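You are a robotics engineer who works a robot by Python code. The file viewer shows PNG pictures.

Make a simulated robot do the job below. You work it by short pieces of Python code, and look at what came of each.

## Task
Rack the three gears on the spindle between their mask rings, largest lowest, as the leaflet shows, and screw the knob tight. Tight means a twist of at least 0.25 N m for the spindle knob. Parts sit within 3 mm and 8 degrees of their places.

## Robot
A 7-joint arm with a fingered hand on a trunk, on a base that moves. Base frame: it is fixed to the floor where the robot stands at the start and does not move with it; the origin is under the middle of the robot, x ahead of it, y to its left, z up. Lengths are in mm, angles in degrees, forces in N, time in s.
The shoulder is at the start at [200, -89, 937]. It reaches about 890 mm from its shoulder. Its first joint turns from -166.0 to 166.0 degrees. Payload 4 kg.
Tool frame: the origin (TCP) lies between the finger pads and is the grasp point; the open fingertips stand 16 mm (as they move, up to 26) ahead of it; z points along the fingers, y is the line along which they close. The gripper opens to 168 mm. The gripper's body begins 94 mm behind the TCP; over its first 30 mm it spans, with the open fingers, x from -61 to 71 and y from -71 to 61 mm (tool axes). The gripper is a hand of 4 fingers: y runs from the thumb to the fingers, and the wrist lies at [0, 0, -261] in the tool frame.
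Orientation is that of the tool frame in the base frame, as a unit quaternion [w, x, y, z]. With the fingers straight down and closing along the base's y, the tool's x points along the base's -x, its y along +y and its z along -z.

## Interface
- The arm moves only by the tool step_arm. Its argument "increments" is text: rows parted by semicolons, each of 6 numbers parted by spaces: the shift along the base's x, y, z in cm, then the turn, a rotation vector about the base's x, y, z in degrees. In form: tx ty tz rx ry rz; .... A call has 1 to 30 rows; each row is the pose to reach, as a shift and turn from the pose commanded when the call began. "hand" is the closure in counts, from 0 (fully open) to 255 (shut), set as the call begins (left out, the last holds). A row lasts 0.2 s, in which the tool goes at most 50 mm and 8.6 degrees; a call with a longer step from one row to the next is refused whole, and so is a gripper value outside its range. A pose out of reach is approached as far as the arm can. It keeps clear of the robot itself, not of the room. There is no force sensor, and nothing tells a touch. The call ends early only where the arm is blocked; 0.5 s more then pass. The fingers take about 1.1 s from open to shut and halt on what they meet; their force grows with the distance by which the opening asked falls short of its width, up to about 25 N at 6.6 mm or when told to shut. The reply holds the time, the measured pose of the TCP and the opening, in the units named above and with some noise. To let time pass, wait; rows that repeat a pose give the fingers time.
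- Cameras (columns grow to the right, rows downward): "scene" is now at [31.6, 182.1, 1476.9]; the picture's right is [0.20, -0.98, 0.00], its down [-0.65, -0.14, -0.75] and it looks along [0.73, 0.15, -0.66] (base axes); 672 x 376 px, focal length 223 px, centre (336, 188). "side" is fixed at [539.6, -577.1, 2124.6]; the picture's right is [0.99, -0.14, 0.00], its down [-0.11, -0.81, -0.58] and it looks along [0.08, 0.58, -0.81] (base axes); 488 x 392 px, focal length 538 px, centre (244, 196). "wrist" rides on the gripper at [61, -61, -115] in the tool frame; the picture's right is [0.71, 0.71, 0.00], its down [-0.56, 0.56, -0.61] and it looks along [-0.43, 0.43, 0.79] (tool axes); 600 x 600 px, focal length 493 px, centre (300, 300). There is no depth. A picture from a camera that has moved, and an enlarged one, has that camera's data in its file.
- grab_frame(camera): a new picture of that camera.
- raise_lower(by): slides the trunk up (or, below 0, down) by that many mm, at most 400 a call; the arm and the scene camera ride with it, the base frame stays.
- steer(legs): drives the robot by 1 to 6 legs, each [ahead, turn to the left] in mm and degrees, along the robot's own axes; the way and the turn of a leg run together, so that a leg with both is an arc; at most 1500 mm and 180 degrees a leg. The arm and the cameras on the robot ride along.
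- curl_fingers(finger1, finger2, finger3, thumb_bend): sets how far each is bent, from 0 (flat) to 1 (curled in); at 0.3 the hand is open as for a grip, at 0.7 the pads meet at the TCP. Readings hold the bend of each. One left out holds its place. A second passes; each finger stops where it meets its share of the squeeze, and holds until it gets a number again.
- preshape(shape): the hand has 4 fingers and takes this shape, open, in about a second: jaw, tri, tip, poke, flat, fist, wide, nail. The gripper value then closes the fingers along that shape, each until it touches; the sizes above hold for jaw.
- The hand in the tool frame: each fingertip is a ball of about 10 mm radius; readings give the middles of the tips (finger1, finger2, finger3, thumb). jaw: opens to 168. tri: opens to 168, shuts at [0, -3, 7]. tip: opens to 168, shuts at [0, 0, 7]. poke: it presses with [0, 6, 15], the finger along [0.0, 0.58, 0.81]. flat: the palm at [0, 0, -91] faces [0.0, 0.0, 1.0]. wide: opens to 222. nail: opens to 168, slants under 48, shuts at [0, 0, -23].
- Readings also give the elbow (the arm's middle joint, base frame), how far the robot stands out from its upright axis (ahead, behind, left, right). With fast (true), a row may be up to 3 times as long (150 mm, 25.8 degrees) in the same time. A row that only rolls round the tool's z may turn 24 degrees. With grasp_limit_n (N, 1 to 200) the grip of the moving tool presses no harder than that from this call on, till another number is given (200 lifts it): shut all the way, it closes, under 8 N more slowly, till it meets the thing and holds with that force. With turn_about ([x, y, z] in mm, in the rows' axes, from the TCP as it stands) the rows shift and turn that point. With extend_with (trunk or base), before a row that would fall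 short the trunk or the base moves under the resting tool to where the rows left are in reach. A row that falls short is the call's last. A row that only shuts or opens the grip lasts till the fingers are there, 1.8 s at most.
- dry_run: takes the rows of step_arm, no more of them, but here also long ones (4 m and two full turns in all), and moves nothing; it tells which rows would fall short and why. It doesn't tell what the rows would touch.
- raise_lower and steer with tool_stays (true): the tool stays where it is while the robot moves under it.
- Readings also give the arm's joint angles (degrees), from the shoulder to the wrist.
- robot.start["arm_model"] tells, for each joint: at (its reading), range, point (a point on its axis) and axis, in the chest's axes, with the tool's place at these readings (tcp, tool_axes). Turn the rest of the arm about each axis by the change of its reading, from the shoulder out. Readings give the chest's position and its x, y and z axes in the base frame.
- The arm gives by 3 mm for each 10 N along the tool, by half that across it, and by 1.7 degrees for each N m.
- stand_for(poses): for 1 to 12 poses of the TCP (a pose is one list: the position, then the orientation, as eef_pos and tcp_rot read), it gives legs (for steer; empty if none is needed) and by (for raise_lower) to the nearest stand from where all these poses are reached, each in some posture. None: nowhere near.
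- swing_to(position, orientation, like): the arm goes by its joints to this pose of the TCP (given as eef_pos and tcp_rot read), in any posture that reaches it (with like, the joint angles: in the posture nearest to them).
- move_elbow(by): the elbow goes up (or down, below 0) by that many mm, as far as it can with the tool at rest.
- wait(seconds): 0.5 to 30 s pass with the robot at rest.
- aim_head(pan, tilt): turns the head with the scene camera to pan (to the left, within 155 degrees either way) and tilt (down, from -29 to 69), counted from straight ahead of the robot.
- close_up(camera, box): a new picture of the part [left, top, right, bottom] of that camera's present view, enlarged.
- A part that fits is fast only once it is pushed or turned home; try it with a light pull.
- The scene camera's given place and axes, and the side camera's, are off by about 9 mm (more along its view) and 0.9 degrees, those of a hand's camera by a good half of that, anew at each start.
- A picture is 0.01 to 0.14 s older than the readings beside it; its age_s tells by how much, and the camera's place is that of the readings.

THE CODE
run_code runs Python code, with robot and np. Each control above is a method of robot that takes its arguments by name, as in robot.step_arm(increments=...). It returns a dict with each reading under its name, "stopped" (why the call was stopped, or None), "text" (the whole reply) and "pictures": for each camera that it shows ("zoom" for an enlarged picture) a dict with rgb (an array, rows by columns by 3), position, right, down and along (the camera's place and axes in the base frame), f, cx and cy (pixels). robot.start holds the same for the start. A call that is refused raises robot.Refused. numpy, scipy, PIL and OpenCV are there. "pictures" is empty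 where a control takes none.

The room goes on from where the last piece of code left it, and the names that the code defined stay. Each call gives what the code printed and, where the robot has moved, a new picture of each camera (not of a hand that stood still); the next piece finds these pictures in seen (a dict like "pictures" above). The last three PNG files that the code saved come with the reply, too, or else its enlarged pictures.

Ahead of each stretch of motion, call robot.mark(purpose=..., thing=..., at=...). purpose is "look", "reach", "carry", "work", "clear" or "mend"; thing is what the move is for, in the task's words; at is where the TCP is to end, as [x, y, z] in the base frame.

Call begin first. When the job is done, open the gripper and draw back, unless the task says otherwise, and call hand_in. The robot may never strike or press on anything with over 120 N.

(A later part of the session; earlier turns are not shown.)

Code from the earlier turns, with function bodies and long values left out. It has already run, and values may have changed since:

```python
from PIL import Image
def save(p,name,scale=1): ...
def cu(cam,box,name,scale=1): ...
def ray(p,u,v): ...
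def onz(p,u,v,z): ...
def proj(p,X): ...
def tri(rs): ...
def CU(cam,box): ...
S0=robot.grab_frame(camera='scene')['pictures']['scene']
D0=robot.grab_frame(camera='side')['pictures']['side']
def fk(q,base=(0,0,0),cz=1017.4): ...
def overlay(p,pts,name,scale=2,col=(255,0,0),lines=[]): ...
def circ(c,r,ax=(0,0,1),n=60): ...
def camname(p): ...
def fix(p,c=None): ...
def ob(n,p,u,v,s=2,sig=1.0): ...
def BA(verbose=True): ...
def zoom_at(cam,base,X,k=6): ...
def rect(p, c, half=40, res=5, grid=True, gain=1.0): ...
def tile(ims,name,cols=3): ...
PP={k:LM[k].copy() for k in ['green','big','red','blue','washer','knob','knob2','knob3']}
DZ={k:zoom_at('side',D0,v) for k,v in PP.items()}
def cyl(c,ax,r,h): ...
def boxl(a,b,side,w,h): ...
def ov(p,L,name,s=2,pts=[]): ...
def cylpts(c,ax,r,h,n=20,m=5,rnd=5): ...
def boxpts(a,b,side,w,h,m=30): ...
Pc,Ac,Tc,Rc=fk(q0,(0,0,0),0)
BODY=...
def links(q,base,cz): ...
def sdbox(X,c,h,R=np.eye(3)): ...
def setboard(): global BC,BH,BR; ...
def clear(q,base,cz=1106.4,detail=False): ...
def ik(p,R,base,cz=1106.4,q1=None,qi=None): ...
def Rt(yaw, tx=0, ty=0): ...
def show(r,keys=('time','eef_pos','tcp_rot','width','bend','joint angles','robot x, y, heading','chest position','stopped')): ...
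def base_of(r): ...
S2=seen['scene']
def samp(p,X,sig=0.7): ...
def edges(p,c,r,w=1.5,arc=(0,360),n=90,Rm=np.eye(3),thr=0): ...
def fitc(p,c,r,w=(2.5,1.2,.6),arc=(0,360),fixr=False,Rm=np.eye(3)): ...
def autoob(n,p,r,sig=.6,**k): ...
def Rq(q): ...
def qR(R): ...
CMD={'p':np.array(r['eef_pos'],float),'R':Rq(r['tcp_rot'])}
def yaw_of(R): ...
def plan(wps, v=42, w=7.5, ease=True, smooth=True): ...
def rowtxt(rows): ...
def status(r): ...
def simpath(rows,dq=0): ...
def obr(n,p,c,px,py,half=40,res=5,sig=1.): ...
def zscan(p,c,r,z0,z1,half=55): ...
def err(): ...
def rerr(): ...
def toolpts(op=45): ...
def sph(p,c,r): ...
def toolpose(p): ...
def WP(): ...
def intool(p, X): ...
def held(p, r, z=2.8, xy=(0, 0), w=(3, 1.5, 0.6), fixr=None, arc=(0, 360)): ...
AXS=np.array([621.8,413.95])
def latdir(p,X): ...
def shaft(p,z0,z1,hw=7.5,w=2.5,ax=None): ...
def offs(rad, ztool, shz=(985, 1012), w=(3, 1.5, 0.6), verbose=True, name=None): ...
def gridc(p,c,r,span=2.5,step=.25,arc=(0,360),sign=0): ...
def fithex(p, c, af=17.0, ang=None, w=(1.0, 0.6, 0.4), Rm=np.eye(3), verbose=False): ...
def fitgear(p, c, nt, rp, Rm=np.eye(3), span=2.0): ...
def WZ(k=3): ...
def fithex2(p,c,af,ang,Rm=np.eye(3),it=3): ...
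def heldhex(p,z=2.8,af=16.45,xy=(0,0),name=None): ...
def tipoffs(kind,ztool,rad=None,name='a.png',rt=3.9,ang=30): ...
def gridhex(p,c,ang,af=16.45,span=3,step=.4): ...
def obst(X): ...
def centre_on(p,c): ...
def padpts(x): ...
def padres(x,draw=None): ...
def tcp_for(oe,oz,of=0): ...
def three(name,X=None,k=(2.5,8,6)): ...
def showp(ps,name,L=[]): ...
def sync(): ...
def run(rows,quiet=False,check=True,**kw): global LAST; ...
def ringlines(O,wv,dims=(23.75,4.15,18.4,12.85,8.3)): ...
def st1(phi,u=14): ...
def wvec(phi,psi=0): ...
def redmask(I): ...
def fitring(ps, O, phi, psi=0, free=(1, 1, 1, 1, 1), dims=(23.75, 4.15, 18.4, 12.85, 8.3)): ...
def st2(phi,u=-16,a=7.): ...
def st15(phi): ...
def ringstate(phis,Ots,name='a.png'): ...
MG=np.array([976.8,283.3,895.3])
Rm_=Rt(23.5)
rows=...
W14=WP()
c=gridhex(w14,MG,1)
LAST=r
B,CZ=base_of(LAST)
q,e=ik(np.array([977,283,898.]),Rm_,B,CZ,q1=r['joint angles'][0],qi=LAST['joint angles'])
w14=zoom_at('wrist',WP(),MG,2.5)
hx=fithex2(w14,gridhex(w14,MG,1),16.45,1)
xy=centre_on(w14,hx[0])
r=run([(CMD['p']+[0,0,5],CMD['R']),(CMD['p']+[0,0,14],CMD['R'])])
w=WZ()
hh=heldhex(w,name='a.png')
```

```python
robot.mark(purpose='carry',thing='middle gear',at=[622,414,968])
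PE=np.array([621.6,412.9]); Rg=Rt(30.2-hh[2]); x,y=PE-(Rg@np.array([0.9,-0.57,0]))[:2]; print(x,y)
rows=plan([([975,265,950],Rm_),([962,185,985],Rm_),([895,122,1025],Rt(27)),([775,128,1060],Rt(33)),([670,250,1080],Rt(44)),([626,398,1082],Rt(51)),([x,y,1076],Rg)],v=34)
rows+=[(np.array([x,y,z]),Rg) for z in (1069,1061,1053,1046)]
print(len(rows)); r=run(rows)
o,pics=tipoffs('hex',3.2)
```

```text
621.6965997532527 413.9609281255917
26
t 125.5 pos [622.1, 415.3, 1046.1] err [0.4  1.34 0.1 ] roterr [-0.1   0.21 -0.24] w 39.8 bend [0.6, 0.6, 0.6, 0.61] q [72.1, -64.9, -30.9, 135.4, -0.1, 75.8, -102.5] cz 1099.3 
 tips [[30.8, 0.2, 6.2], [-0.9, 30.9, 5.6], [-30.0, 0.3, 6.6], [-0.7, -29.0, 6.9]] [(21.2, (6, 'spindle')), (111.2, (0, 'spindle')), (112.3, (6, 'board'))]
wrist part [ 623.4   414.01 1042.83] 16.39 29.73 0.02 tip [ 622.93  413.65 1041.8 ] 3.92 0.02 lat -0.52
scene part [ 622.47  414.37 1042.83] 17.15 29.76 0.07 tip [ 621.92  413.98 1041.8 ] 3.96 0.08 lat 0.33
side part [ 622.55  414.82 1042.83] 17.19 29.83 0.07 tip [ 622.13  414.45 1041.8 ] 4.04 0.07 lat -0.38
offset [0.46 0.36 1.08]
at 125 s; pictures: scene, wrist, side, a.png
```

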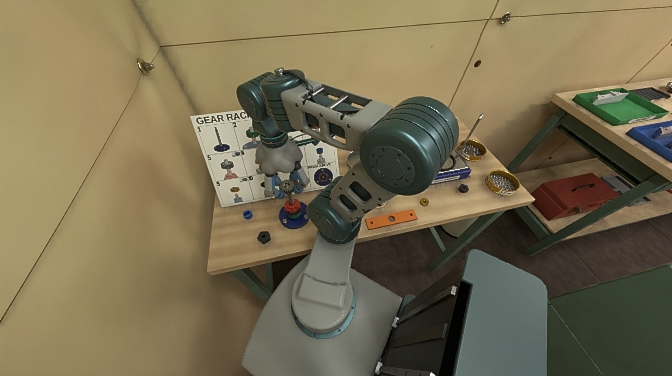

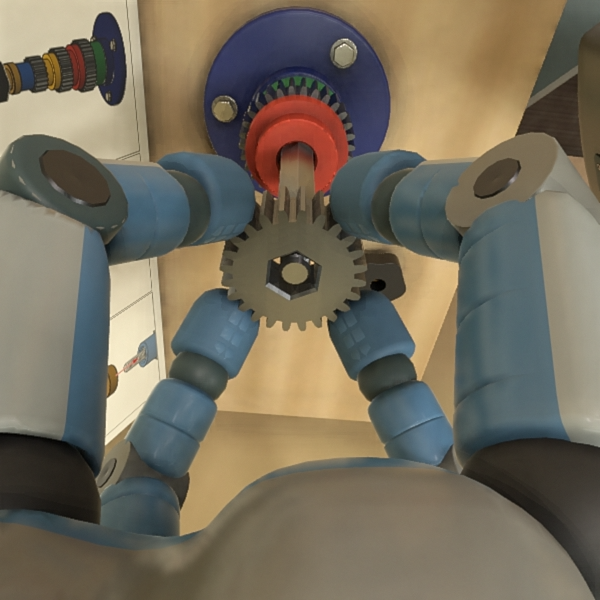

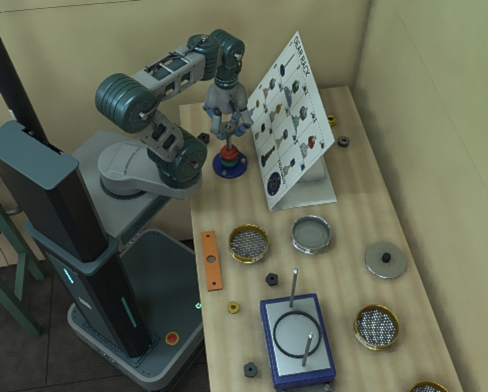

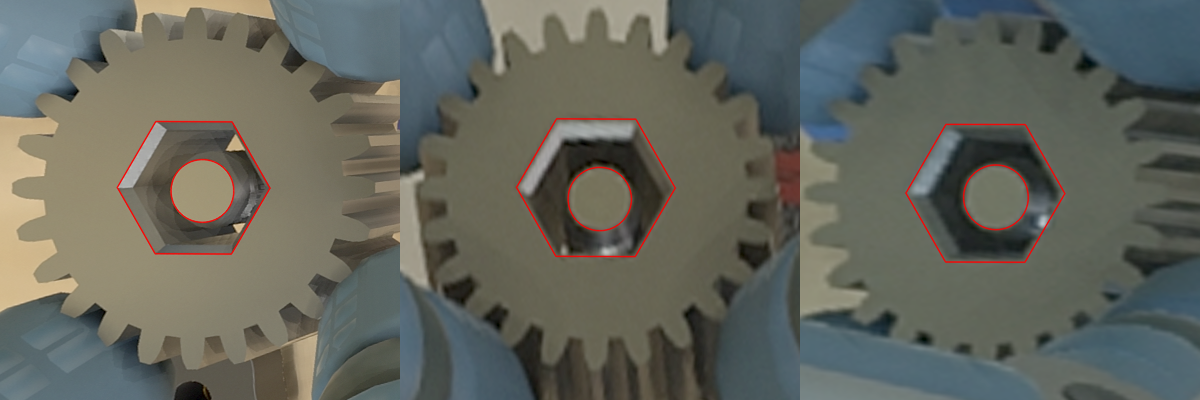

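```python
x,y=CMD['p'][:2]-o[:2]; Rg=Rt(yaw_of(Rg)+0.4)
r=run([(np.array([x,y,z]),Rg) for z in (1043.5,1041,1038,1035,1030)])
w=WZ(); print(heldhex(w,z=3.3)); save(w,'a.png')
S=robot.grab_frame(camera='scene')['pictures']['scene']; s=zoom_at('scene',S,np.array([*AXS,940]),8)
print('red top',zscan(s,np.array([*AXS,0]),18.4,935,960),'flange',zscan(s,np.array([*AXS,0]),23.75,890,950))
```

```text
t 126.9 pos [621.0, 413.9, 1030.3] err [-0.23  0.3   0.3 ] roterr [-0.1   0.21 -0.23] w 42.0 bend [0.61, 0.6, 0.6, 0.6] q [72.0, -65.0, -30.5, 138.3, -0.1, 72.4, -103.0] cz 1099.3 
 tips [[29.7, -0.2, 5.8], [-0.9, 30.9, 5.6], [-30.0, 0.3, 6.6], [-0.4, -28.8, 6.0]] [(20.4, (6, 'spindle')), (104.7, (6, 'board')), (107.2, (6, 'prop'))]
(array([ 0.37, -0.31,  3.3 ]), 16.41, -22.22, 0.016, 57)
red top [(943.5, 11), (946.6, 5), (947.2, 5), (951.9, 25), (953.7, 10)] flange [(896.6, 10), (898.6, 14), (900.4, 17), (911.2, 4), (911.9, 5), (912.3, 5), (912.8, 5), (935.2, 26), (943.2, 4), (943.5, 4)]
at 127 s; pictures: scene, wrist, side, a.png
```

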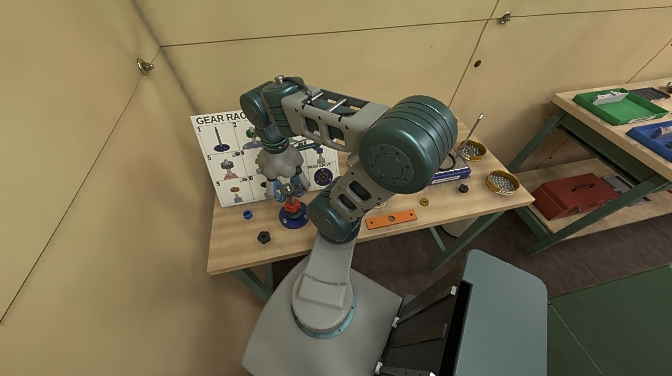

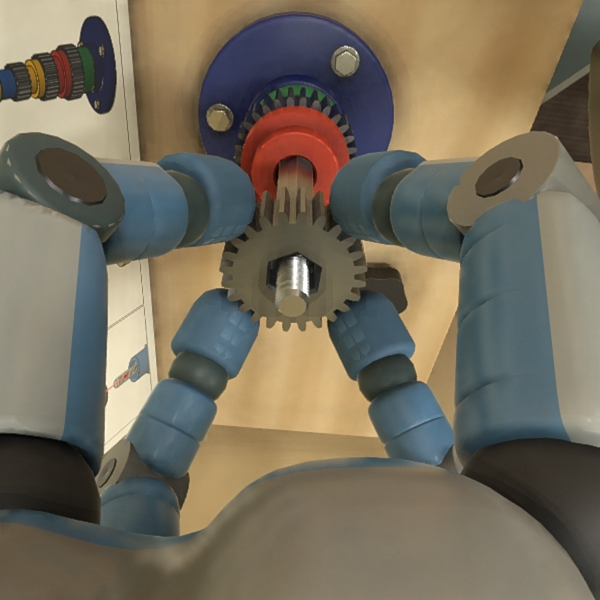

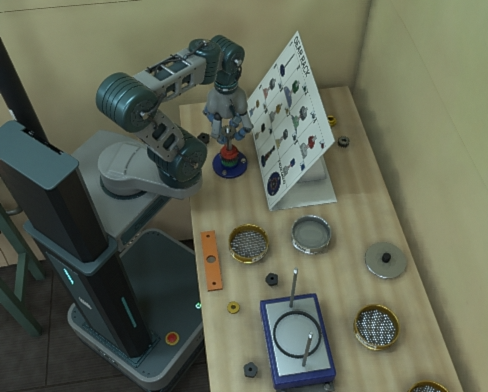

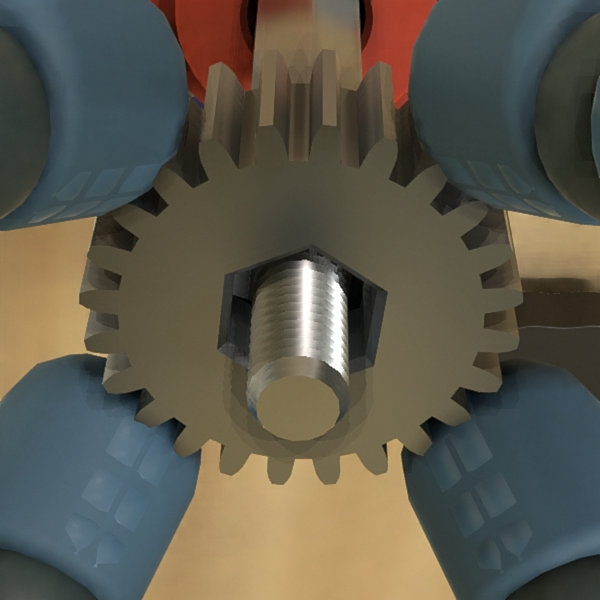

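```python
r=run(plan([([x,y,972.0],Rg)],v=18))
robot.mark(purpose='clear',thing='middle gear',at=[622,414,1075])
r=run([(CMD['p'],CMD['R'])],hand=174)
dY=zoom_at('side',D0,PP['yellow'],6)
DY=DZ['yellow']; yl=np.array([953,536,895.5]); c=gridc(DY,yl,13.5,5,.5,arc=(-100,100)); yl,rr,e,m=fitc(DY,c,13.5,w=(.8,.5),arc=(-130,130)); print(yl,rr)
sm=np.array([971,443,895.3]); c=gridhex(DZ['small'],sm,-2); print(fithex2(DZ['small'],c,16.45,-2))
BODY[6]=toolpts(36)@Rc.T+Tc
rows=plan([([621.5,414,1035],Rt(52)),([626,398,1078],Rt(51)),([680,230,1075],Rt(48)),([780,122,1055],Rt(45)),([905,122,1020],Rt(45)),([972,210,985],Rt(45)),([968,400,968],Rt(45)),([yl[0]+3,yl[1]-8,948],Rt(45)),([yl[0],yl[1],940],Rt(45))])
simpath(rows[8:],32); print(len(rows),robot.dry_run(increments=rowtxt(rows))['text'])
```

```text
t 128.4 pos [621.2, 414.5, 972.6] err [-0.03  0.9   0.6 ] roterr [-0.1   0.21 -0.23] w 42.3 bend [0.61, 0.6, 0.6, 0.6] q [80.4, -75.7, -19.8, 142.9, -0.1, 57.1, -100.7] cz 1101.1 
 tips [[29.7, -0.2, 5.8], [-0.9, 30.9, 5.6], [-29.9, -0.1, 5.9], [-0.4, -28.8, 6.0]] [(21.7, (6, 'spindle')), (76.1, (6, 'board')), (78.6, (6, 'prop'))]
t 129.5 pos [621.2, 414.5, 972.5] err [-0.03  0.9   0.5 ] roterr [-0.1   0.21 -0.23] w 53.7 bend [0.57, 0.57, 0.57, 0.57] q [80.4, -75.6, -19.8, 142.9, -0.1, 57.1, -100.7] cz 1101.1 
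 tips [[36.0, 0.3, 7.0], [-0.2, 36.8, 7.5], [-35.5, 0.4, 7.1], [0.1, -35.5, 5.7]] [(22.0, (6, 'spindle')), (76.0, (6, 'board')), (78.5, (6, 'prop'))]
[952.03 534.28 895.5 ] 13.484254933593112
(array([970.66, 443.41, 895.3 ]), 17.1, -2.42, 0.066, 66)
[ 712.06  175.7  1070.06] [ 132.  -81.   10.   92.   -0.   78. -141.] 0.0 [(62.4, (6, 'board')), (76.2, (6, 'prop'))]
[ 737.8   144.26 1064.6 ] [ 127.  -71.   13.   89.   -0.   78. -145.] 0.0 [(51.0, (6, 'board')), (108.3, (6, 'prop'))]
[ 771.5   123.02 1056.94] [ 119.  -60.   17.   85.   -0.   78. -148.] 0.0 [(52.1, (6, 'board')), (107.7, (6, 'rod'))]
[ 811.38  122.   1047.54] [ 110.  -50.   21.   81.   -0.   78. -149.] 0.0 [(55.8, (6, 'board')), (131.0, (6, 'prop'))]
[ 851.11  122.   1037.18] [ 104.  -43.   28.   73.   -0.   79. -149.] 0.0 [(52.4, (6, 'board')), (131.0, (6, 'prop'))]
[ 890.4   122.   1025.31] [ 103.  -43.   38.   60.   -0.   83. -148.] 0.0 [(54.5, (6, 'board')), (126.6, (6, 'back'))]
[ 926.73  130.79 1010.87] [ 100.  -42.   48.   45.   -0.   87. -147.] 0.0 [(61.2, (6, 'board')), (90.3, (6, 'back'))]
[953.02 159.47 998.35] [  97.  -42.   55.   35.    0.   90. -144.] 0.0 [(58.8, (6, 'board')), (64.0, (6, 'back'))]
[969.88 195.25 988.  ] [  94.  -42.   58.   32.   -0.   91. -141.] 0.0 [(47.1, (6, 'back')), (57.9, (6, 'board'))]
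[971.89 235.56 981.41] [  90.  -42.   53.   41.   -0.   85. -137.] 0.0 [(45.1, (6, 'back')), (54.0, (6, 'board'))]
[971.36 276.43 977.6 ] [  87.  -42.   50.   48.   -0.   82. -133.] 0.0 [(45.7, (6, 'back')), (55.0, (6, 'prop'))]
[970.51 317.37 974.79] [  83.  -42.   48.   52.   -0.   80. -130.] 0.0 [(46.5, (6, 'back')), (53.4, (6, 'prop'))]
[969.39 358.31 971.94] [  80.  -42.   47.   54.   -0.   79. -126.] 0.0 [(47.6, (6, 'back')), (51.6, (6, 'prop'))]
[968.03 399.16 968.1 ] [  76.  -42.   47.   55.   -0.   78. -122.] 0.0 [(49.0, (6, 'back')), (49.2, (6, 'prop'))]
[965.83 439.94 963.97] [  72.  -42.   47.   55.   -0.   77. -119.] 0.0 [(45.9, (6, 'prop')), (51.2, (6, 'back'))]
[962.11 480.54 959.19] [  69.  -42.   48.   55.   -0.   77. -115.] 0.0 [(41.0, (6, 'prop')), (54.9, (6, 'back'))]
[956.27 520.12 950.26] [  65.  -42.   49.   55.   -0.   76. -111.] 0.0 [(32.9, (6, 'prop')), (49.3, (3, 'board'))]
[952.03 534.28 940.  ] [  64.  -42.   50.   56.   -0.   74. -110.] 0.0 [(25.9, (6, 'prop')), (40.8, (3, 'board'))]
26 every row is in reach
fingertips at the last pose, as now bent (base frame): [[926.0, 509.0, 933.0], [927.0, 560.0, 933.0], [977.0, 560.0, 933.0], [977.0, 509.0, 934.0]]
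at 130 s; pictures: scene, wrist, side, 378_zoom.png
```

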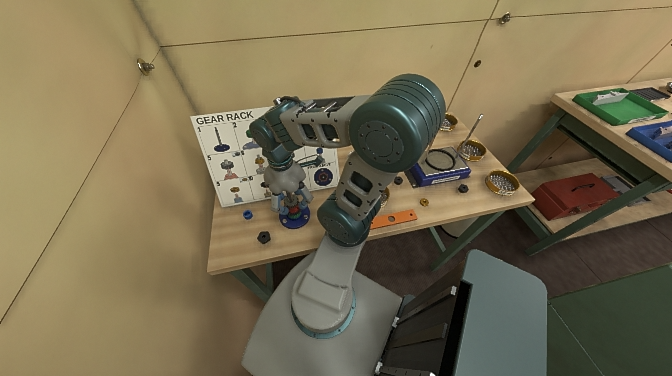

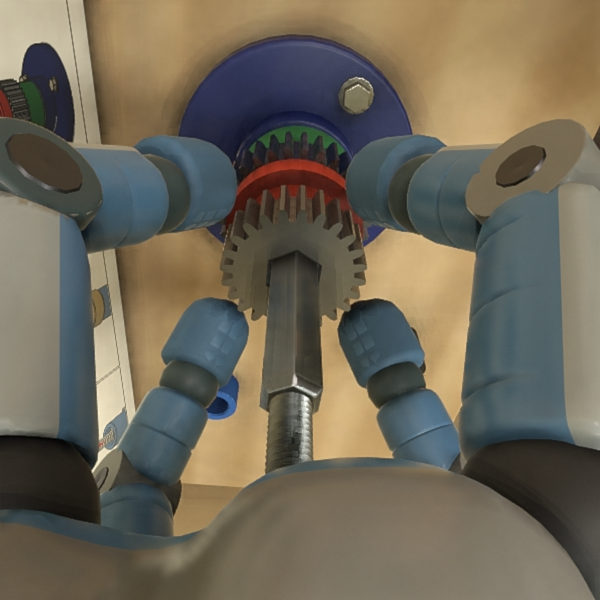

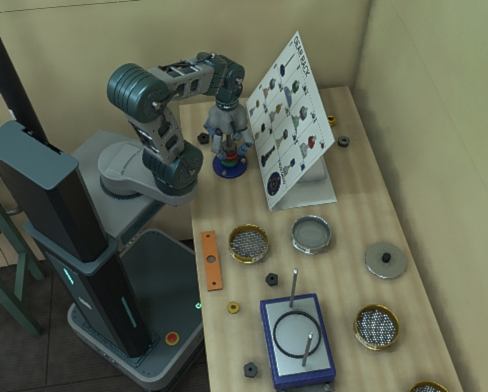

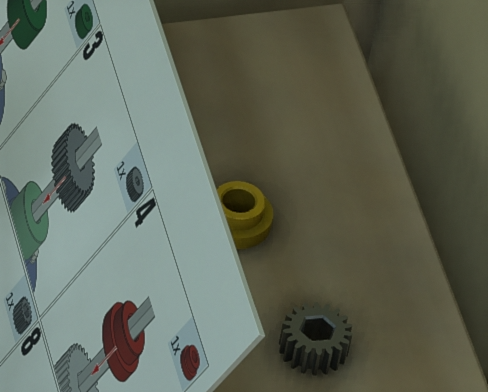

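```python
robot.mark(purpose='reach',thing='yellow mask ring',at=[952,535,903])
rows=plan([([621.5,414,1035],Rt(52)),([626,398,1078],Rt(51)),([680,230,1075],Rt(48)),([780,122,1055],Rt(45)),([905,122,1020],Rt(45)),([972,210,990],Rt(45)),([968,390,975],Rt(45))])
r=run(rows,hand=178); print(r['elbow'])
W15=WP(); Image.fromarray((255*(np.asarray(W15['rgb'])/255.)**.8).astype(np.uint8)).resize((1200,1200),Image.LANCZOS).save('a.png')
```

```text
t 134.3 pos [967.1, 390.8, 974.6] err [-0.9  0.8 -0.4] roterr [-0.36 -0.03 -0.08] w 49.5 bend [0.58, 0.58, 0.58, 0.58] q [72.2, -36.7, 43.6, 59.5, 1.6, 76.9, -125.2] cz 1101.6 
 tips [[33.8, 0.7, 7.8], [0.5, 34.0, 7.3], [-33.9, 0.1, 6.6], [0.2, -34.8, 6.7]] [(49.6, (6, 'back')), (50.9, (6, 'prop')), (54.1, (6, 'board'))]
[684.5, 338.2, 1265.4]
at 134 s; pictures: scene, wrist, side, a.png
```

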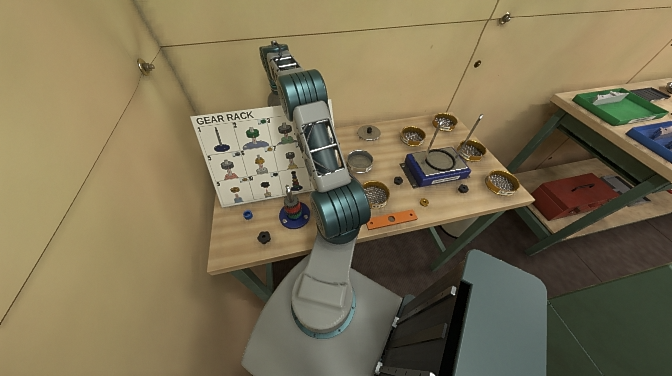

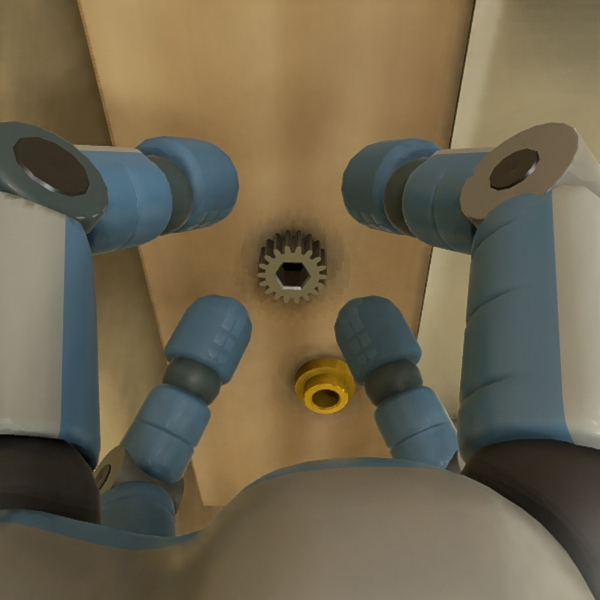

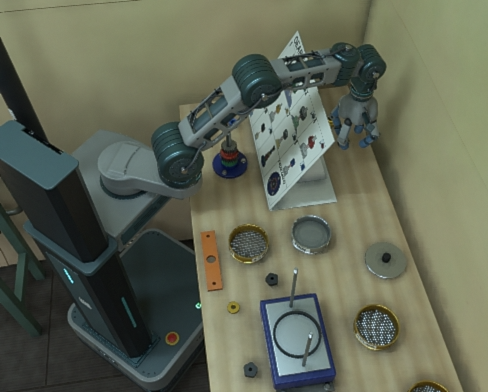

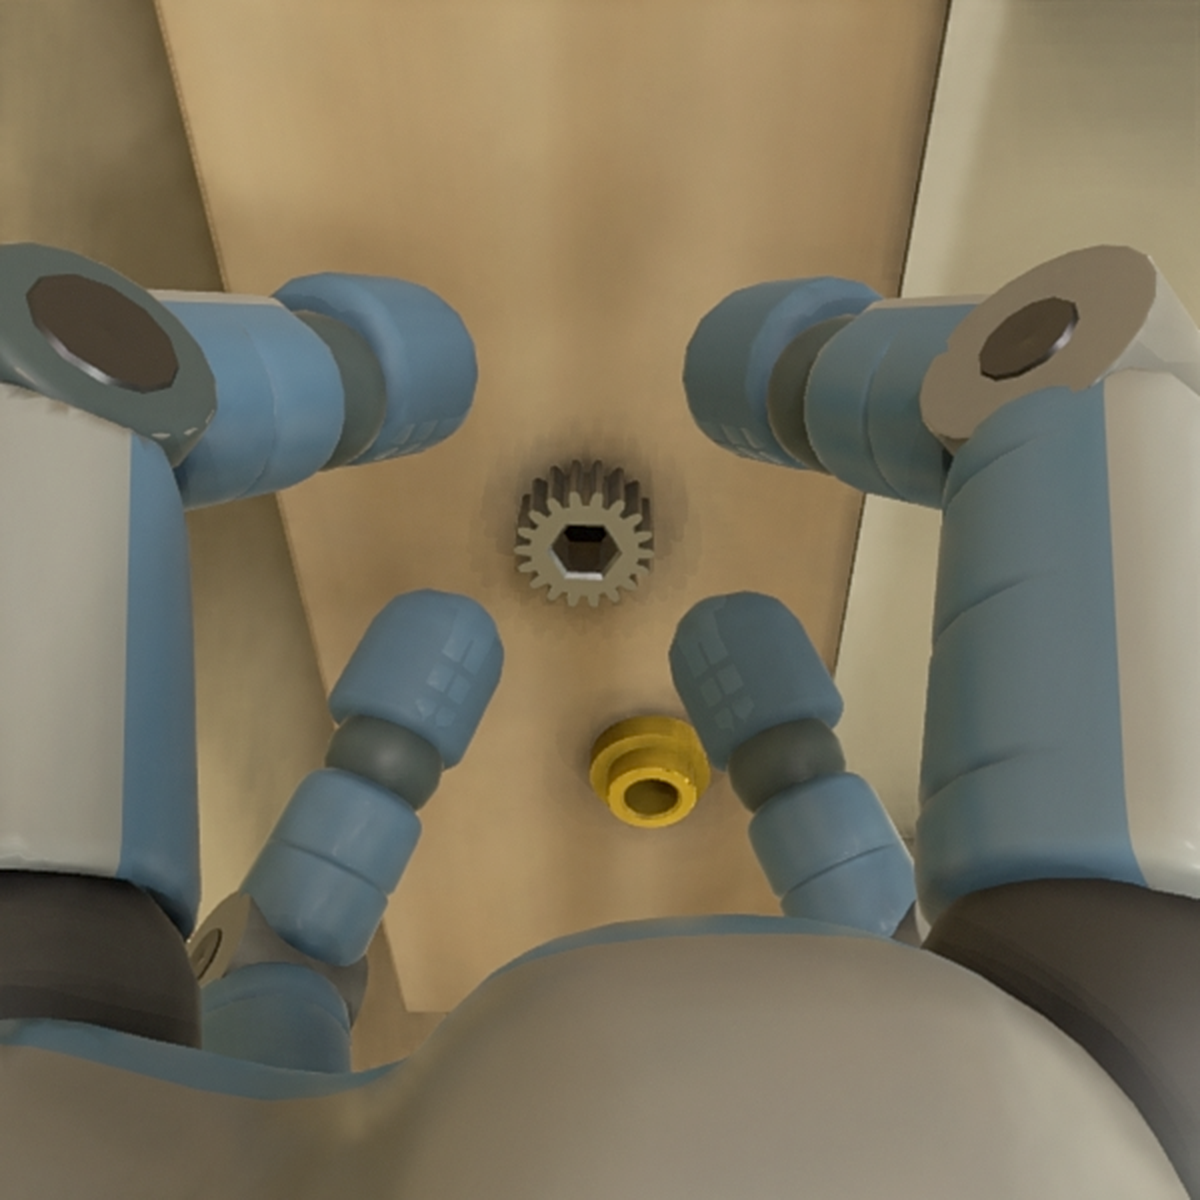

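```python
w15s=zoom_at('wrist',W15,sm,4); smh=fithex2(w15s,gridhex(w15s,sm,-2),16.45,-2); print('small',smh)
print('plate edge',onz(fix(W15),470,60,883),onz(fix(W15),421,322,883),'wedge foot',onz(fix(W15),489,60,883))
r=run(plan([([960,500,965],Rt(45)),([yl[0],yl[1]+1,948],Rt(45))],v=36)); print(r['elbow'])
r=robot.move_elbow(by=80); LAST=r; status(r); print(r['elbow'],r['text'].splitlines()[-1],r['trunk travel left (down, up)'])
B,CZ=base_of(LAST); q,e=ik(np.array([yl[0],yl[1],898.]),Rt(45),B,CZ,q1=r['joint angles'][0],qi=LAST['joint angles']); print(clear(q,B,CZ,True))
W16=WP(); w16=zoom_at('wrist',W16,yl,3); c=gridc(w16,yl,13.4,4,.5); c,rr,e,m=fitc(w16,c,13.4,w=(.8,.5)); print(c,rr,e,intool(w16,c),zscan(w16,c,18,872,895)); save(w16,'a.png')
```

```text
small (array([970.03, 443.57, 895.3 ]), 16.46, -1.9, 0.028, 66)
plate edge [899.05 348.05 883.  ] [897.95 483.93 883.  ] wedge foot [891.55 348.06 883.  ]
t 136.0 pos [952.3, 533.5, 947.7] err [ 0.27 -1.78 -0.3 ] roterr [-0.36 -0.03 -0.08] w 49.5 bend [0.58, 0.58, 0.58, 0.58] q [60.7, -38.3, 47.2, 58.6, 1.1, 74.3, -111.7] cz 1101.6 
 tips [[33.8, 0.7, 7.8], [0.5, 34.0, 7.3], [-33.9, 0.1, 6.6], [0.2, -34.8, 6.7]] [(28.4, (6, 'prop')), (49.5, (3, 'board')), (52.9, (6, 'board'))]
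[691.1, 420.0, 1252.9]
t 137.2 pos [952.7, 530.5, 947.4] err [ 0.67 -4.78 -0.6 ] roterr [ 0.06  0.15 -0.59] w 49.5 bend [0.58, 0.58, 0.58, 0.58] q [42.9, -14.8, 40.9, 69.7, 0.0, 69.5, -115.9] cz 1100.3 
 tips [[33.8, 0.7, 7.8], [0.5, 34.0, 7.3], [-33.9, 0.1, 6.6], [0.2, -34.8, 6.7]] [(27.4, (6, 'prop')), (52.7, (6, 'board')), (53.3, (3, 'board'))]
[684.9, 443.6, 1278.2] head pan, tilt: [-60.0, 52.0] [-585.0, 5.0]
[(14.2, (6, 'prop')), (17.0, (3, 'board')), (32.7, (4, 'board')), (49.4, (3, 'prop'))]
[952.3  535.28 895.5 ] 13.515035745515043 0.029440850237406543 [-0.62  3.14 53.84] [(872.5, 7), (872.8, 7), (873.2, 7), (873.9, 7), (874.9, 7), (875.3, 6), (877.0, 26), (881.0, 5), (881.6, 5), (884.3, 9), (885.2, 18), (892.9, 9), (893.2, 9), (893.7, 8), (894.7, 8)]
at 137 s; pictures: scene, wrist, side, a.png
```

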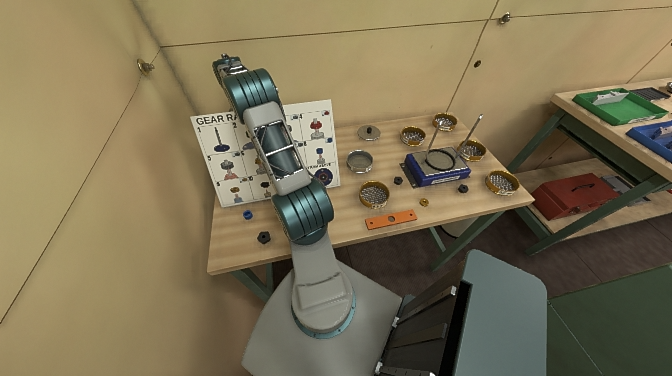

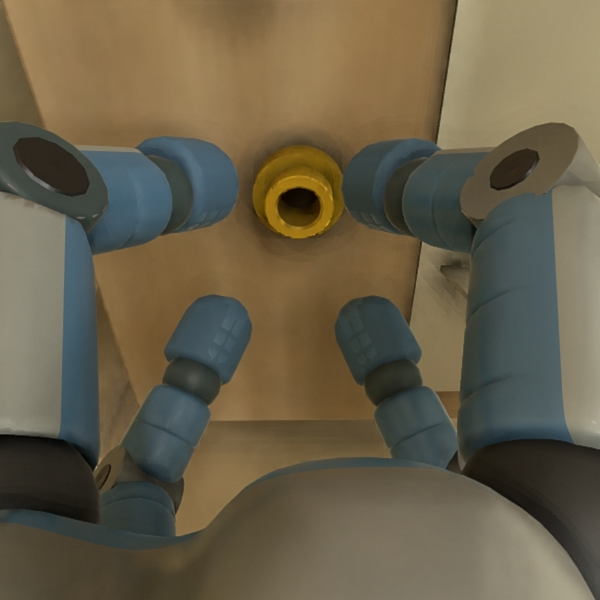

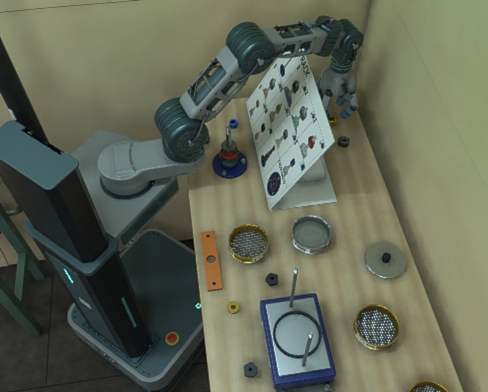

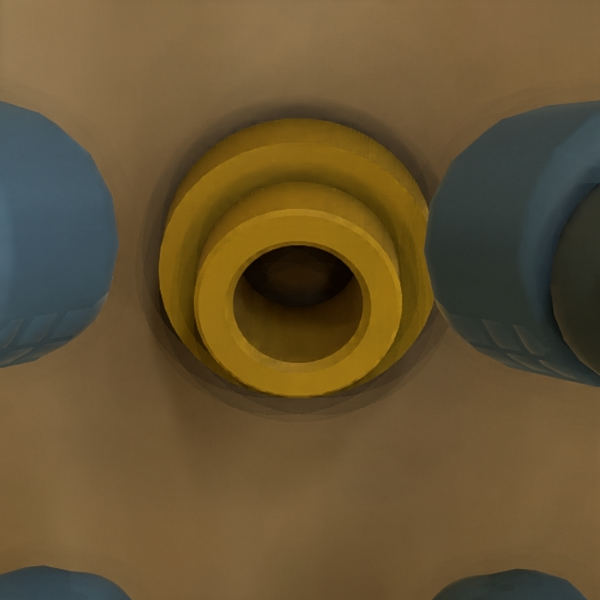

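```python
cp=CMD['p'].copy(); cy=yaw_of(CMD['R'])
d=robot.dry_run(increments='0 0 0 0 0 0');tw=np.array(d['fingertips at the last pose, as now bent (base frame)'],float); pc=tw.mean(0)-CMD['R']@np.mean(LAST['fingertips'],0); print(cp,pc)
if np.linalg.norm(pc-cp)>1: CMD['p']=pc
print('flange',fitc(w16,[c[0],c[1],886.8],18.5,w=(.8,.5),arc=(170,370)))
RY=rr
xy=0.5*(centre_on(w16,c)+np.array([952.2,535.3])); print(centre_on(w16,c),xy)
r=run(plan([([*xy,903.4],Rt(45))],v=16))
w=WZ(4); h=held(w,RY,z=8,fixr=RY,w=(2,1,.5)); print(h,toolpose(w)[0]); save(w,'a.png')
```

```text
[952.03 535.28 948.  ] [952.11 534.86 948.1 ]
flange (array([952.35, 535.37, 886.8 ]), np.float64(18.62750039204798), 0.026778171181057048, 83)
[950.18 539.  ] [951.19 537.15]
t 138.4 pos [951.3, 537.0, 902.1] err [ 0.11 -0.15 -1.3 ] roterr [-0.04  0.11 -0.59] w 49.5 bend [0.58, 0.58, 0.58, 0.58] q [43.0, -15.4, 44.4, 72.9, 0.2, 62.9, -115.6] cz 1100.3 
 tips [[33.8, 0.7, 7.8], [0.5, 34.0, 7.3], [-33.9, 0.1, 6.6], [0.2, -34.8, 6.7]] [(13.9, (6, 'prop')), (19.7, (3, 'board')), (35.5, (4, 'board'))]
(array([ 1.75, -0.59,  8.8 ]), 13.43, 0.03) [953.58 536.61 903.75]
at 138 s; pictures: scene, wrist, side, a.png
```

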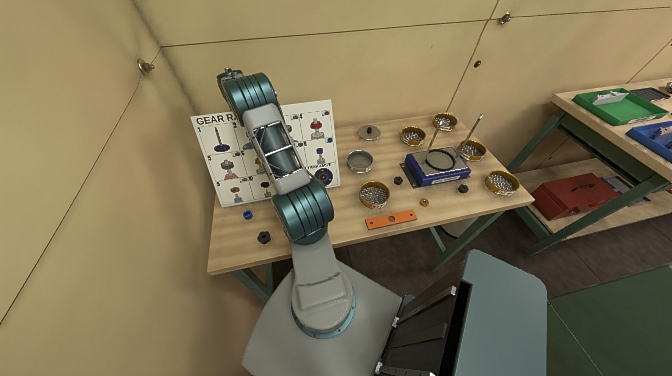

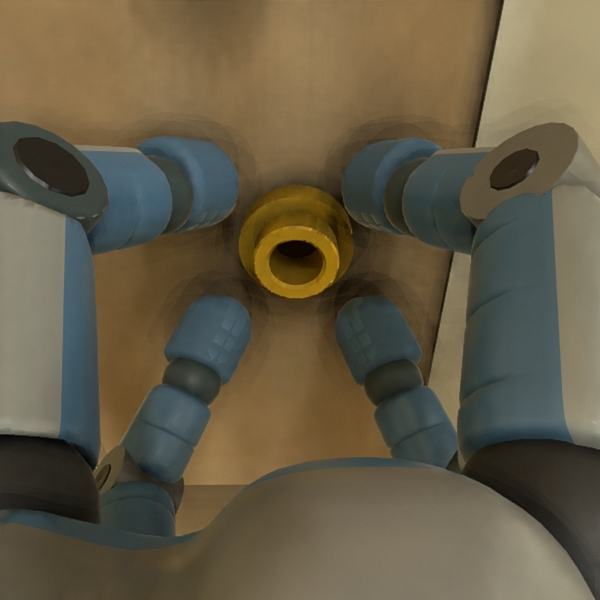

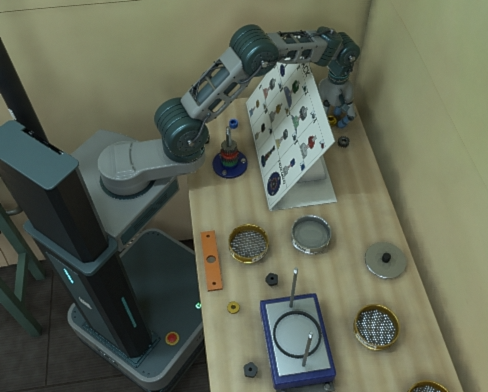

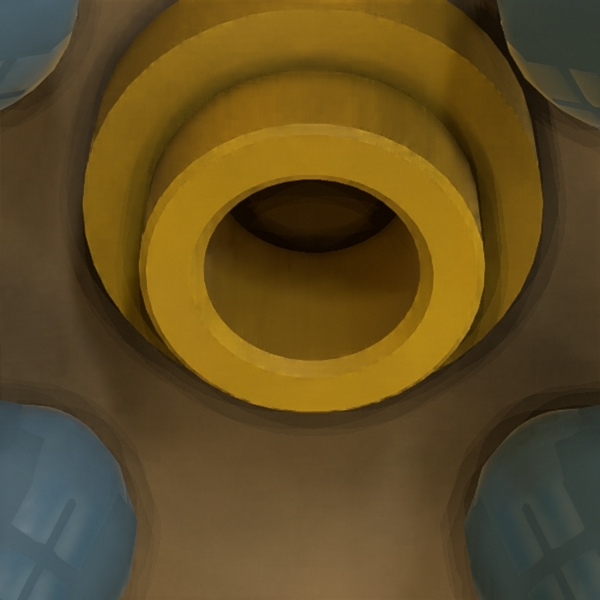

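```python
print(CMD, LAST.keys() if hasattr(LAST,'keys') else LAST)
import inspect
p=WZ(4)
print(held(p,RY,z=8,fixr=RY))
```

```text
{'p': array([951.19, 537.15, 903.4 ]), 'R': array([[-0.71, -0.71,  0.  ],
       [-0.71,  0.71,  0.  ],
       [-0.  ,  0.  , -1.  ]])} dict_keys(['stopped', 'text', 'time', 'eef_pos', 'tcp_rot', 'width', 'shape', 'bend', 'fingertips', 'joint angles', 'elbow', "joints allow a turn about the tool's z of", 'trunk travel left (down, up)', 'robot x, y, heading', 'stands out', 'chest position', 'chest axes', 'head pan, tilt', 'pictures'])
(array([ 1.77, -0.6 ,  8.78]), 13.43, 0.03)
at 138 s; pictures: 397_zoom.png
```

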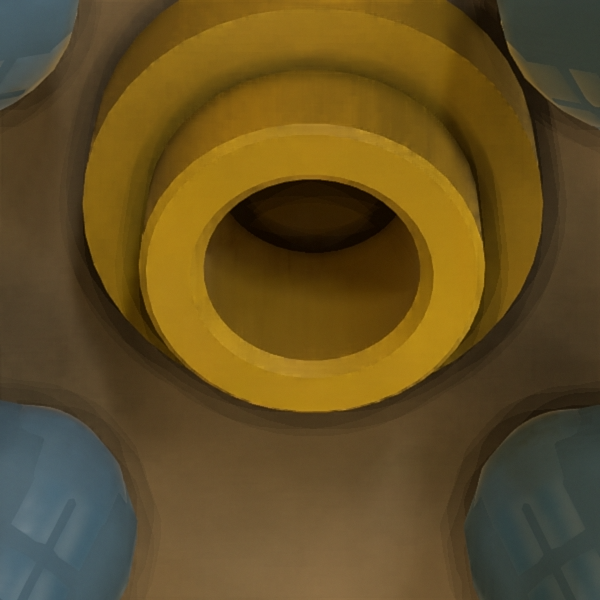

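```python
robot.mark(purpose='reach',thing='yellow mask ring',at=[950.3,536.5,902.7])
P=CMD['p']+np.array([-0.85,-0.6,-0.7])
r=run([(P,CMD['R'])],quiet=True)
r=run([(CMD['p'],CMD['R'])],hand=255,grasp_limit_n=5)
p=WZ(4);print(held(p,RY,z=8,fixr=RY))
```

```text
t 140.2 pos [950.5, 536.1, 901.6] err [ 0.16 -0.45 -1.1 ] roterr [-0.04  0.11 -0.59] w 26.3 bend [0.64, 0.64, 0.65, 0.64] q [43.1, -15.5, 44.2, 73.2, 0.2, 62.6, -115.5] cz 1100.3 
 tips [[22.2, 0.6, 5.9], [0.0, 22.3, 6.0], [-19.9, 0.0, 5.8], [0.3, -19.9, 6.6]] [(13.8, (6, 'prop')), (19.7, (3, 'board')), (35.5, (4, 'board'))]
(array([0.56, 0.73, 8.8 ]), 13.43, 0.06)
at 140 s; pictures: scene, wrist, side, 402_zoom.png
```

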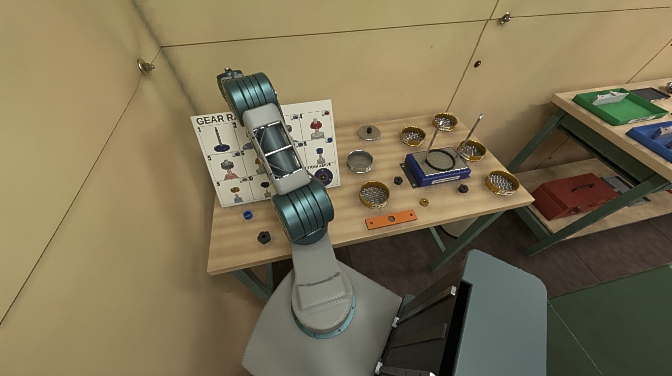

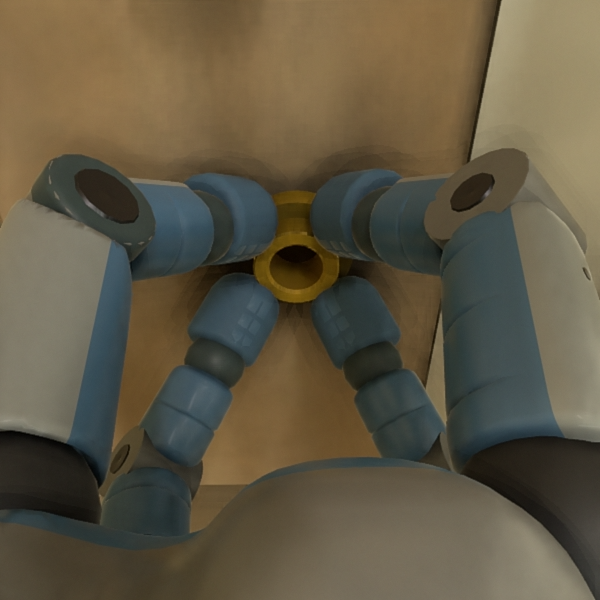

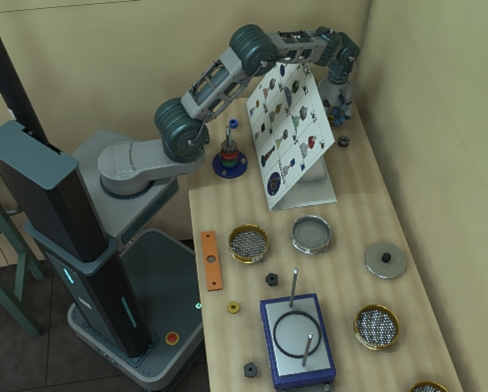

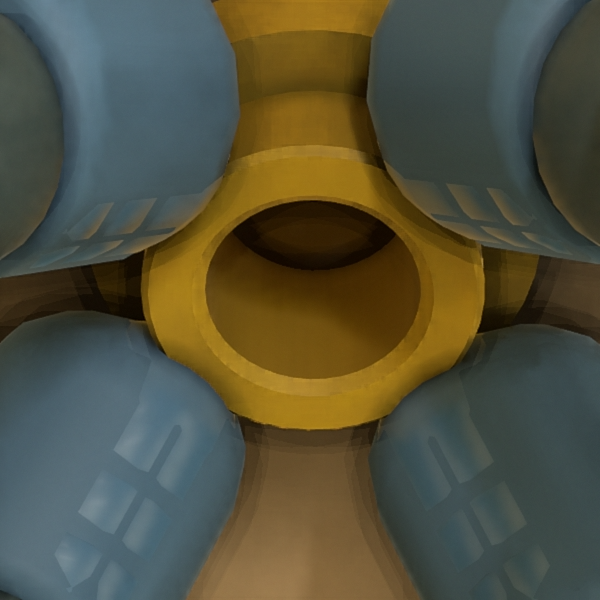

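```python
robot.mark(purpose='carry',thing='yellow mask ring',at=[621.5,413.5,994])
P=CMD['p'].copy()
r=run([(P+[0,0,4],CMD['R']),(P+[0,0,12],CMD['R'])])
p=WZ(4);print(held(p,RY,z=8,fixr=RY))
```

```text
t 141.0 pos [951.1, 536.6, 914.6] err [ 0.76  0.05 -0.1 ] roterr [-0.04  0.11 -0.44] w 26.4 bend [0.64, 0.64, 0.65, 0.64] q [43.0, -15.3, 43.1, 72.7, 0.2, 64.3, -115.6] cz 1100.2 
 tips [[22.2, 0.6, 5.9], [-0.2, 21.7, 5.0], [-19.9, 0.0, 5.8], [0.3, -19.9, 6.6]] [(16.6, (6, 'prop')), (28.1, (3, 'board')), (43.6, (4, 'board'))]
(array([0.8 , 0.46, 8.48]), 13.46, 0.09)
at 141 s; pictures: scene, wrist, side, 406_zoom.png
```

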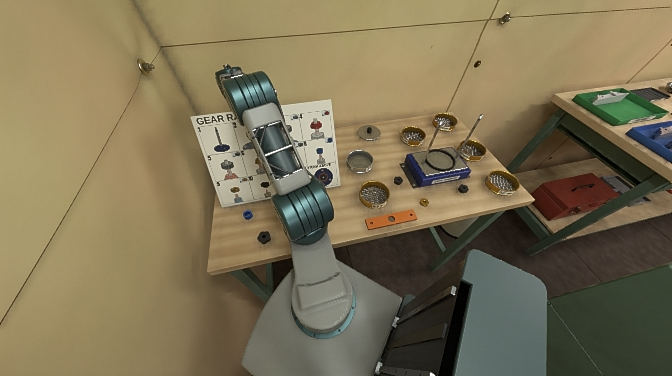

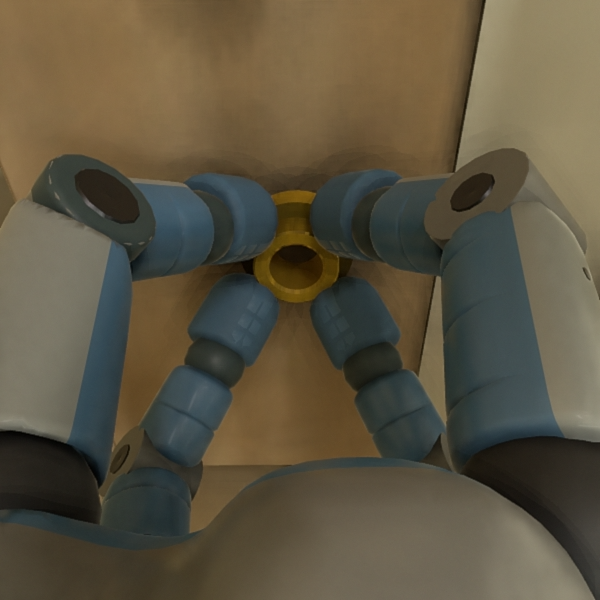

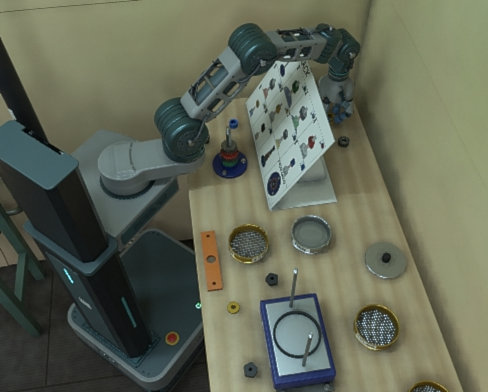

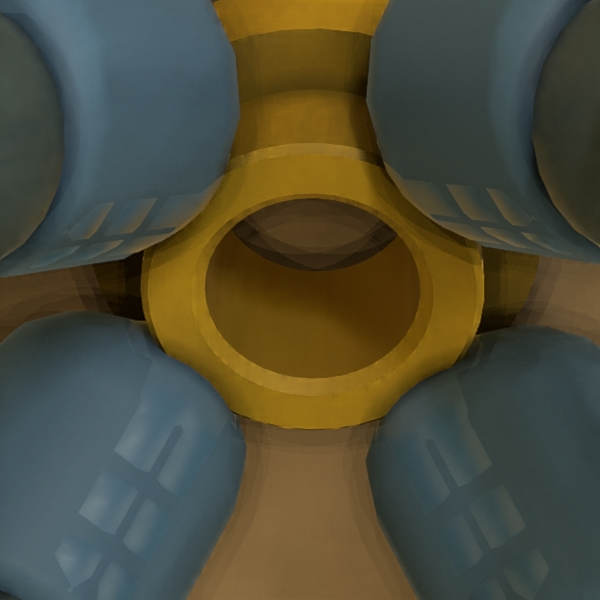

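```python
import time
def bore(p,r=8.55,z=9.0,xy=(0.8,0.4)):
    return held(p,r,z=z,xy=xy,w=(.6,.4))
for i in range(4):
    p=WZ(4);print(held(p,RY,z=8,fixr=RY),bore(p))
    time.sleep(1.0)
```

```text
(array([0.78, 0.48, 8.53]), 13.46, 0.13) (array([0.65, 0.58, 9.  ]), 8.52, 0.05)
(array([0.77, 0.49, 8.54]), 13.46, 0.1) (array([0.65, 0.58, 9.  ]), 8.52, 0.05)
(array([0.78, 0.48, 8.51]), 13.46, 0.12) (array([0.65, 0.58, 9.  ]), 8.52, 0.05)
(array([0.79, 0.46, 8.49]), 13.46, 0.1) (array([0.65, 0.58, 9.  ]), 8.52, 0.05)
at 141 s; pictures: 409_zoom.png, 410_zoom.png, 411_zoom.png
```

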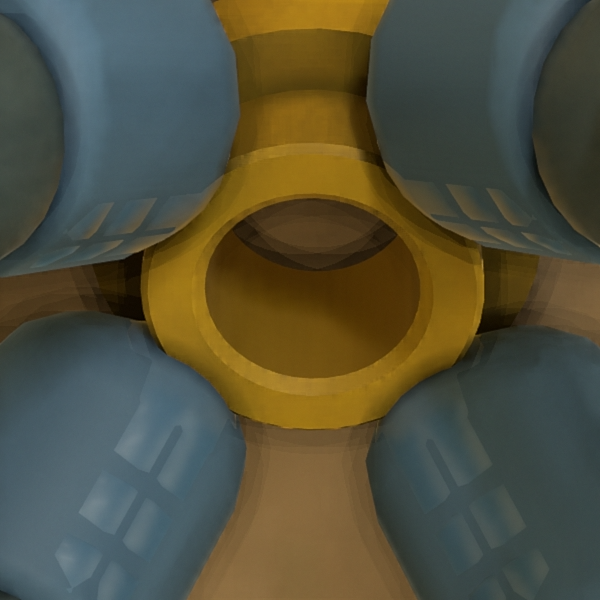

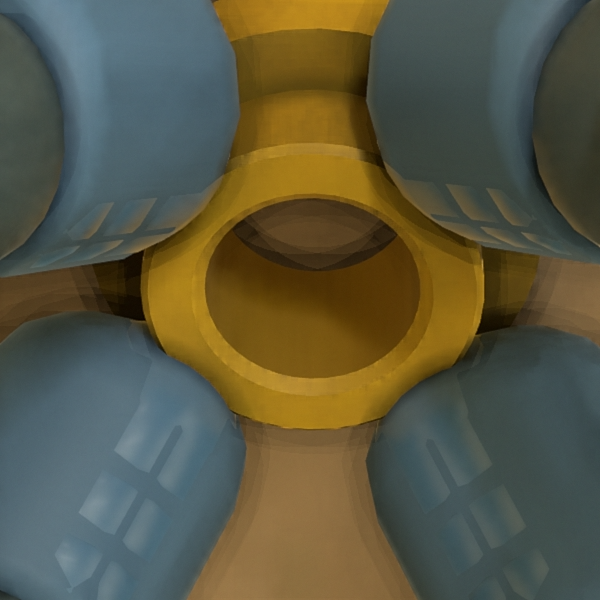

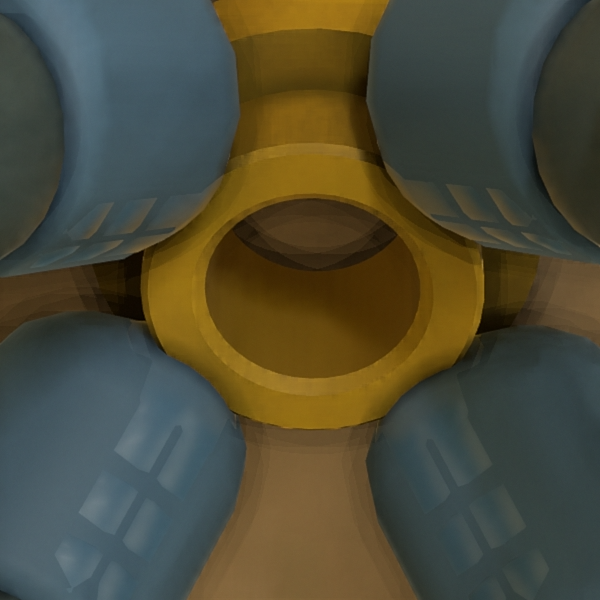

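```python
R45=Rt(45)
wp1=[((958,520,935),R45),((966,440,945),R45),((970,330,955),R45),((968,215,965),R45)]
rows1=plan(wp1,v=26)
print(len(rows1));print(simpath(rows1))
print(robot.dry_run(increments=rowtxt(rows1))['text'])
```

```text
14
[954.46 529.56 926.31] [  32.   -0.   42.   73.   -0.   66. -121.] 0.0 [(24.4, (6, 'prop')), (39.2, (3, 'board'))]
[960.1  508.39 937.95] [  34.   -0.   41.   71.   -0.   68. -122.] 0.0 [(33.1, (6, 'prop')), (49.9, (3, 'board'))]
[963.03 483.03 941.34] [  36.   -0.   40.   72.   -0.   68. -125.] 0.0 [(36.9, (6, 'prop')), (54.0, (6, 'back'))]
[964.97 457.42 943.44] [  39.   -0.   40.   73.   -0.   68. -127.] 0.0 [(39.3, (6, 'prop')), (52.0, (6, 'back'))]
[966.45 431.8  945.85] [  41.   -0.   39.   73.   -0.   68. -129.] 0.0 [(41.4, (6, 'prop')), (50.6, (6, 'back'))]
[967.79 406.19 948.33] [  43.   -0.   39.   73.   -0.   68. -132.] 0.0 [(43.4, (6, 'prop')), (49.2, (6, 'back'))]
[968.93 380.55 950.63] [  46.   -0.   39.   73.   -0.   68. -134.] 0.0 [(45.1, (6, 'prop')), (48.1, (6, 'back'))]
[969.72 354.89 952.83] [  48.   -0.   39.   72.   -0.   69. -136.] 0.0 [(46.5, (6, 'prop')), (47.3, (6, 'back'))]
[970.   329.22 955.07] [  50.   -0.   39.   72.   -0.   70. -139.] 0.0 [(47.0, (6, 'back')), (47.4, (6, 'prop'))]
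[969.94 303.55 957.34] [  53.   -0.   39.   71.   -0.   70. -141.] 0.0 [(47.1, (6, 'back')), (48.0, (6, 'prop'))]
[969.72 277.88 959.59] [  55.   -0.   40.   69.   -0.   71. -143.] 0.0 [(47.3, (6, 'back')), (48.4, (6, 'prop'))]
[969.26 252.21 961.81] [  57.   -0.   41.   67.   -0.   72. -145.] 0.0 [(47.8, (6, 'back')), (48.6, (6, 'prop'))]
[968.48 226.54 964.02] [  59.   -0.   42.   65.   -0.   73. -148.] 0.0 [(48.5, (6, 'back')), (48.5, (6, 'prop'))]
[968. 215. 965.] [  60.   -0.   42.   64.   -0.   74. -149.] 0.0 [(48.7, (6, 'prop')), (49.0, (6, 'back'))]
None
every row is in reach
fingertips at the last pose, as now bent (base frame): [[952.0, 200.0, 959.0], [952.0, 231.0, 960.0], [982.0, 229.0, 959.0], [982.0, 201.0, 959.0]]
at 141 s; pictures: scene, wrist, side
```

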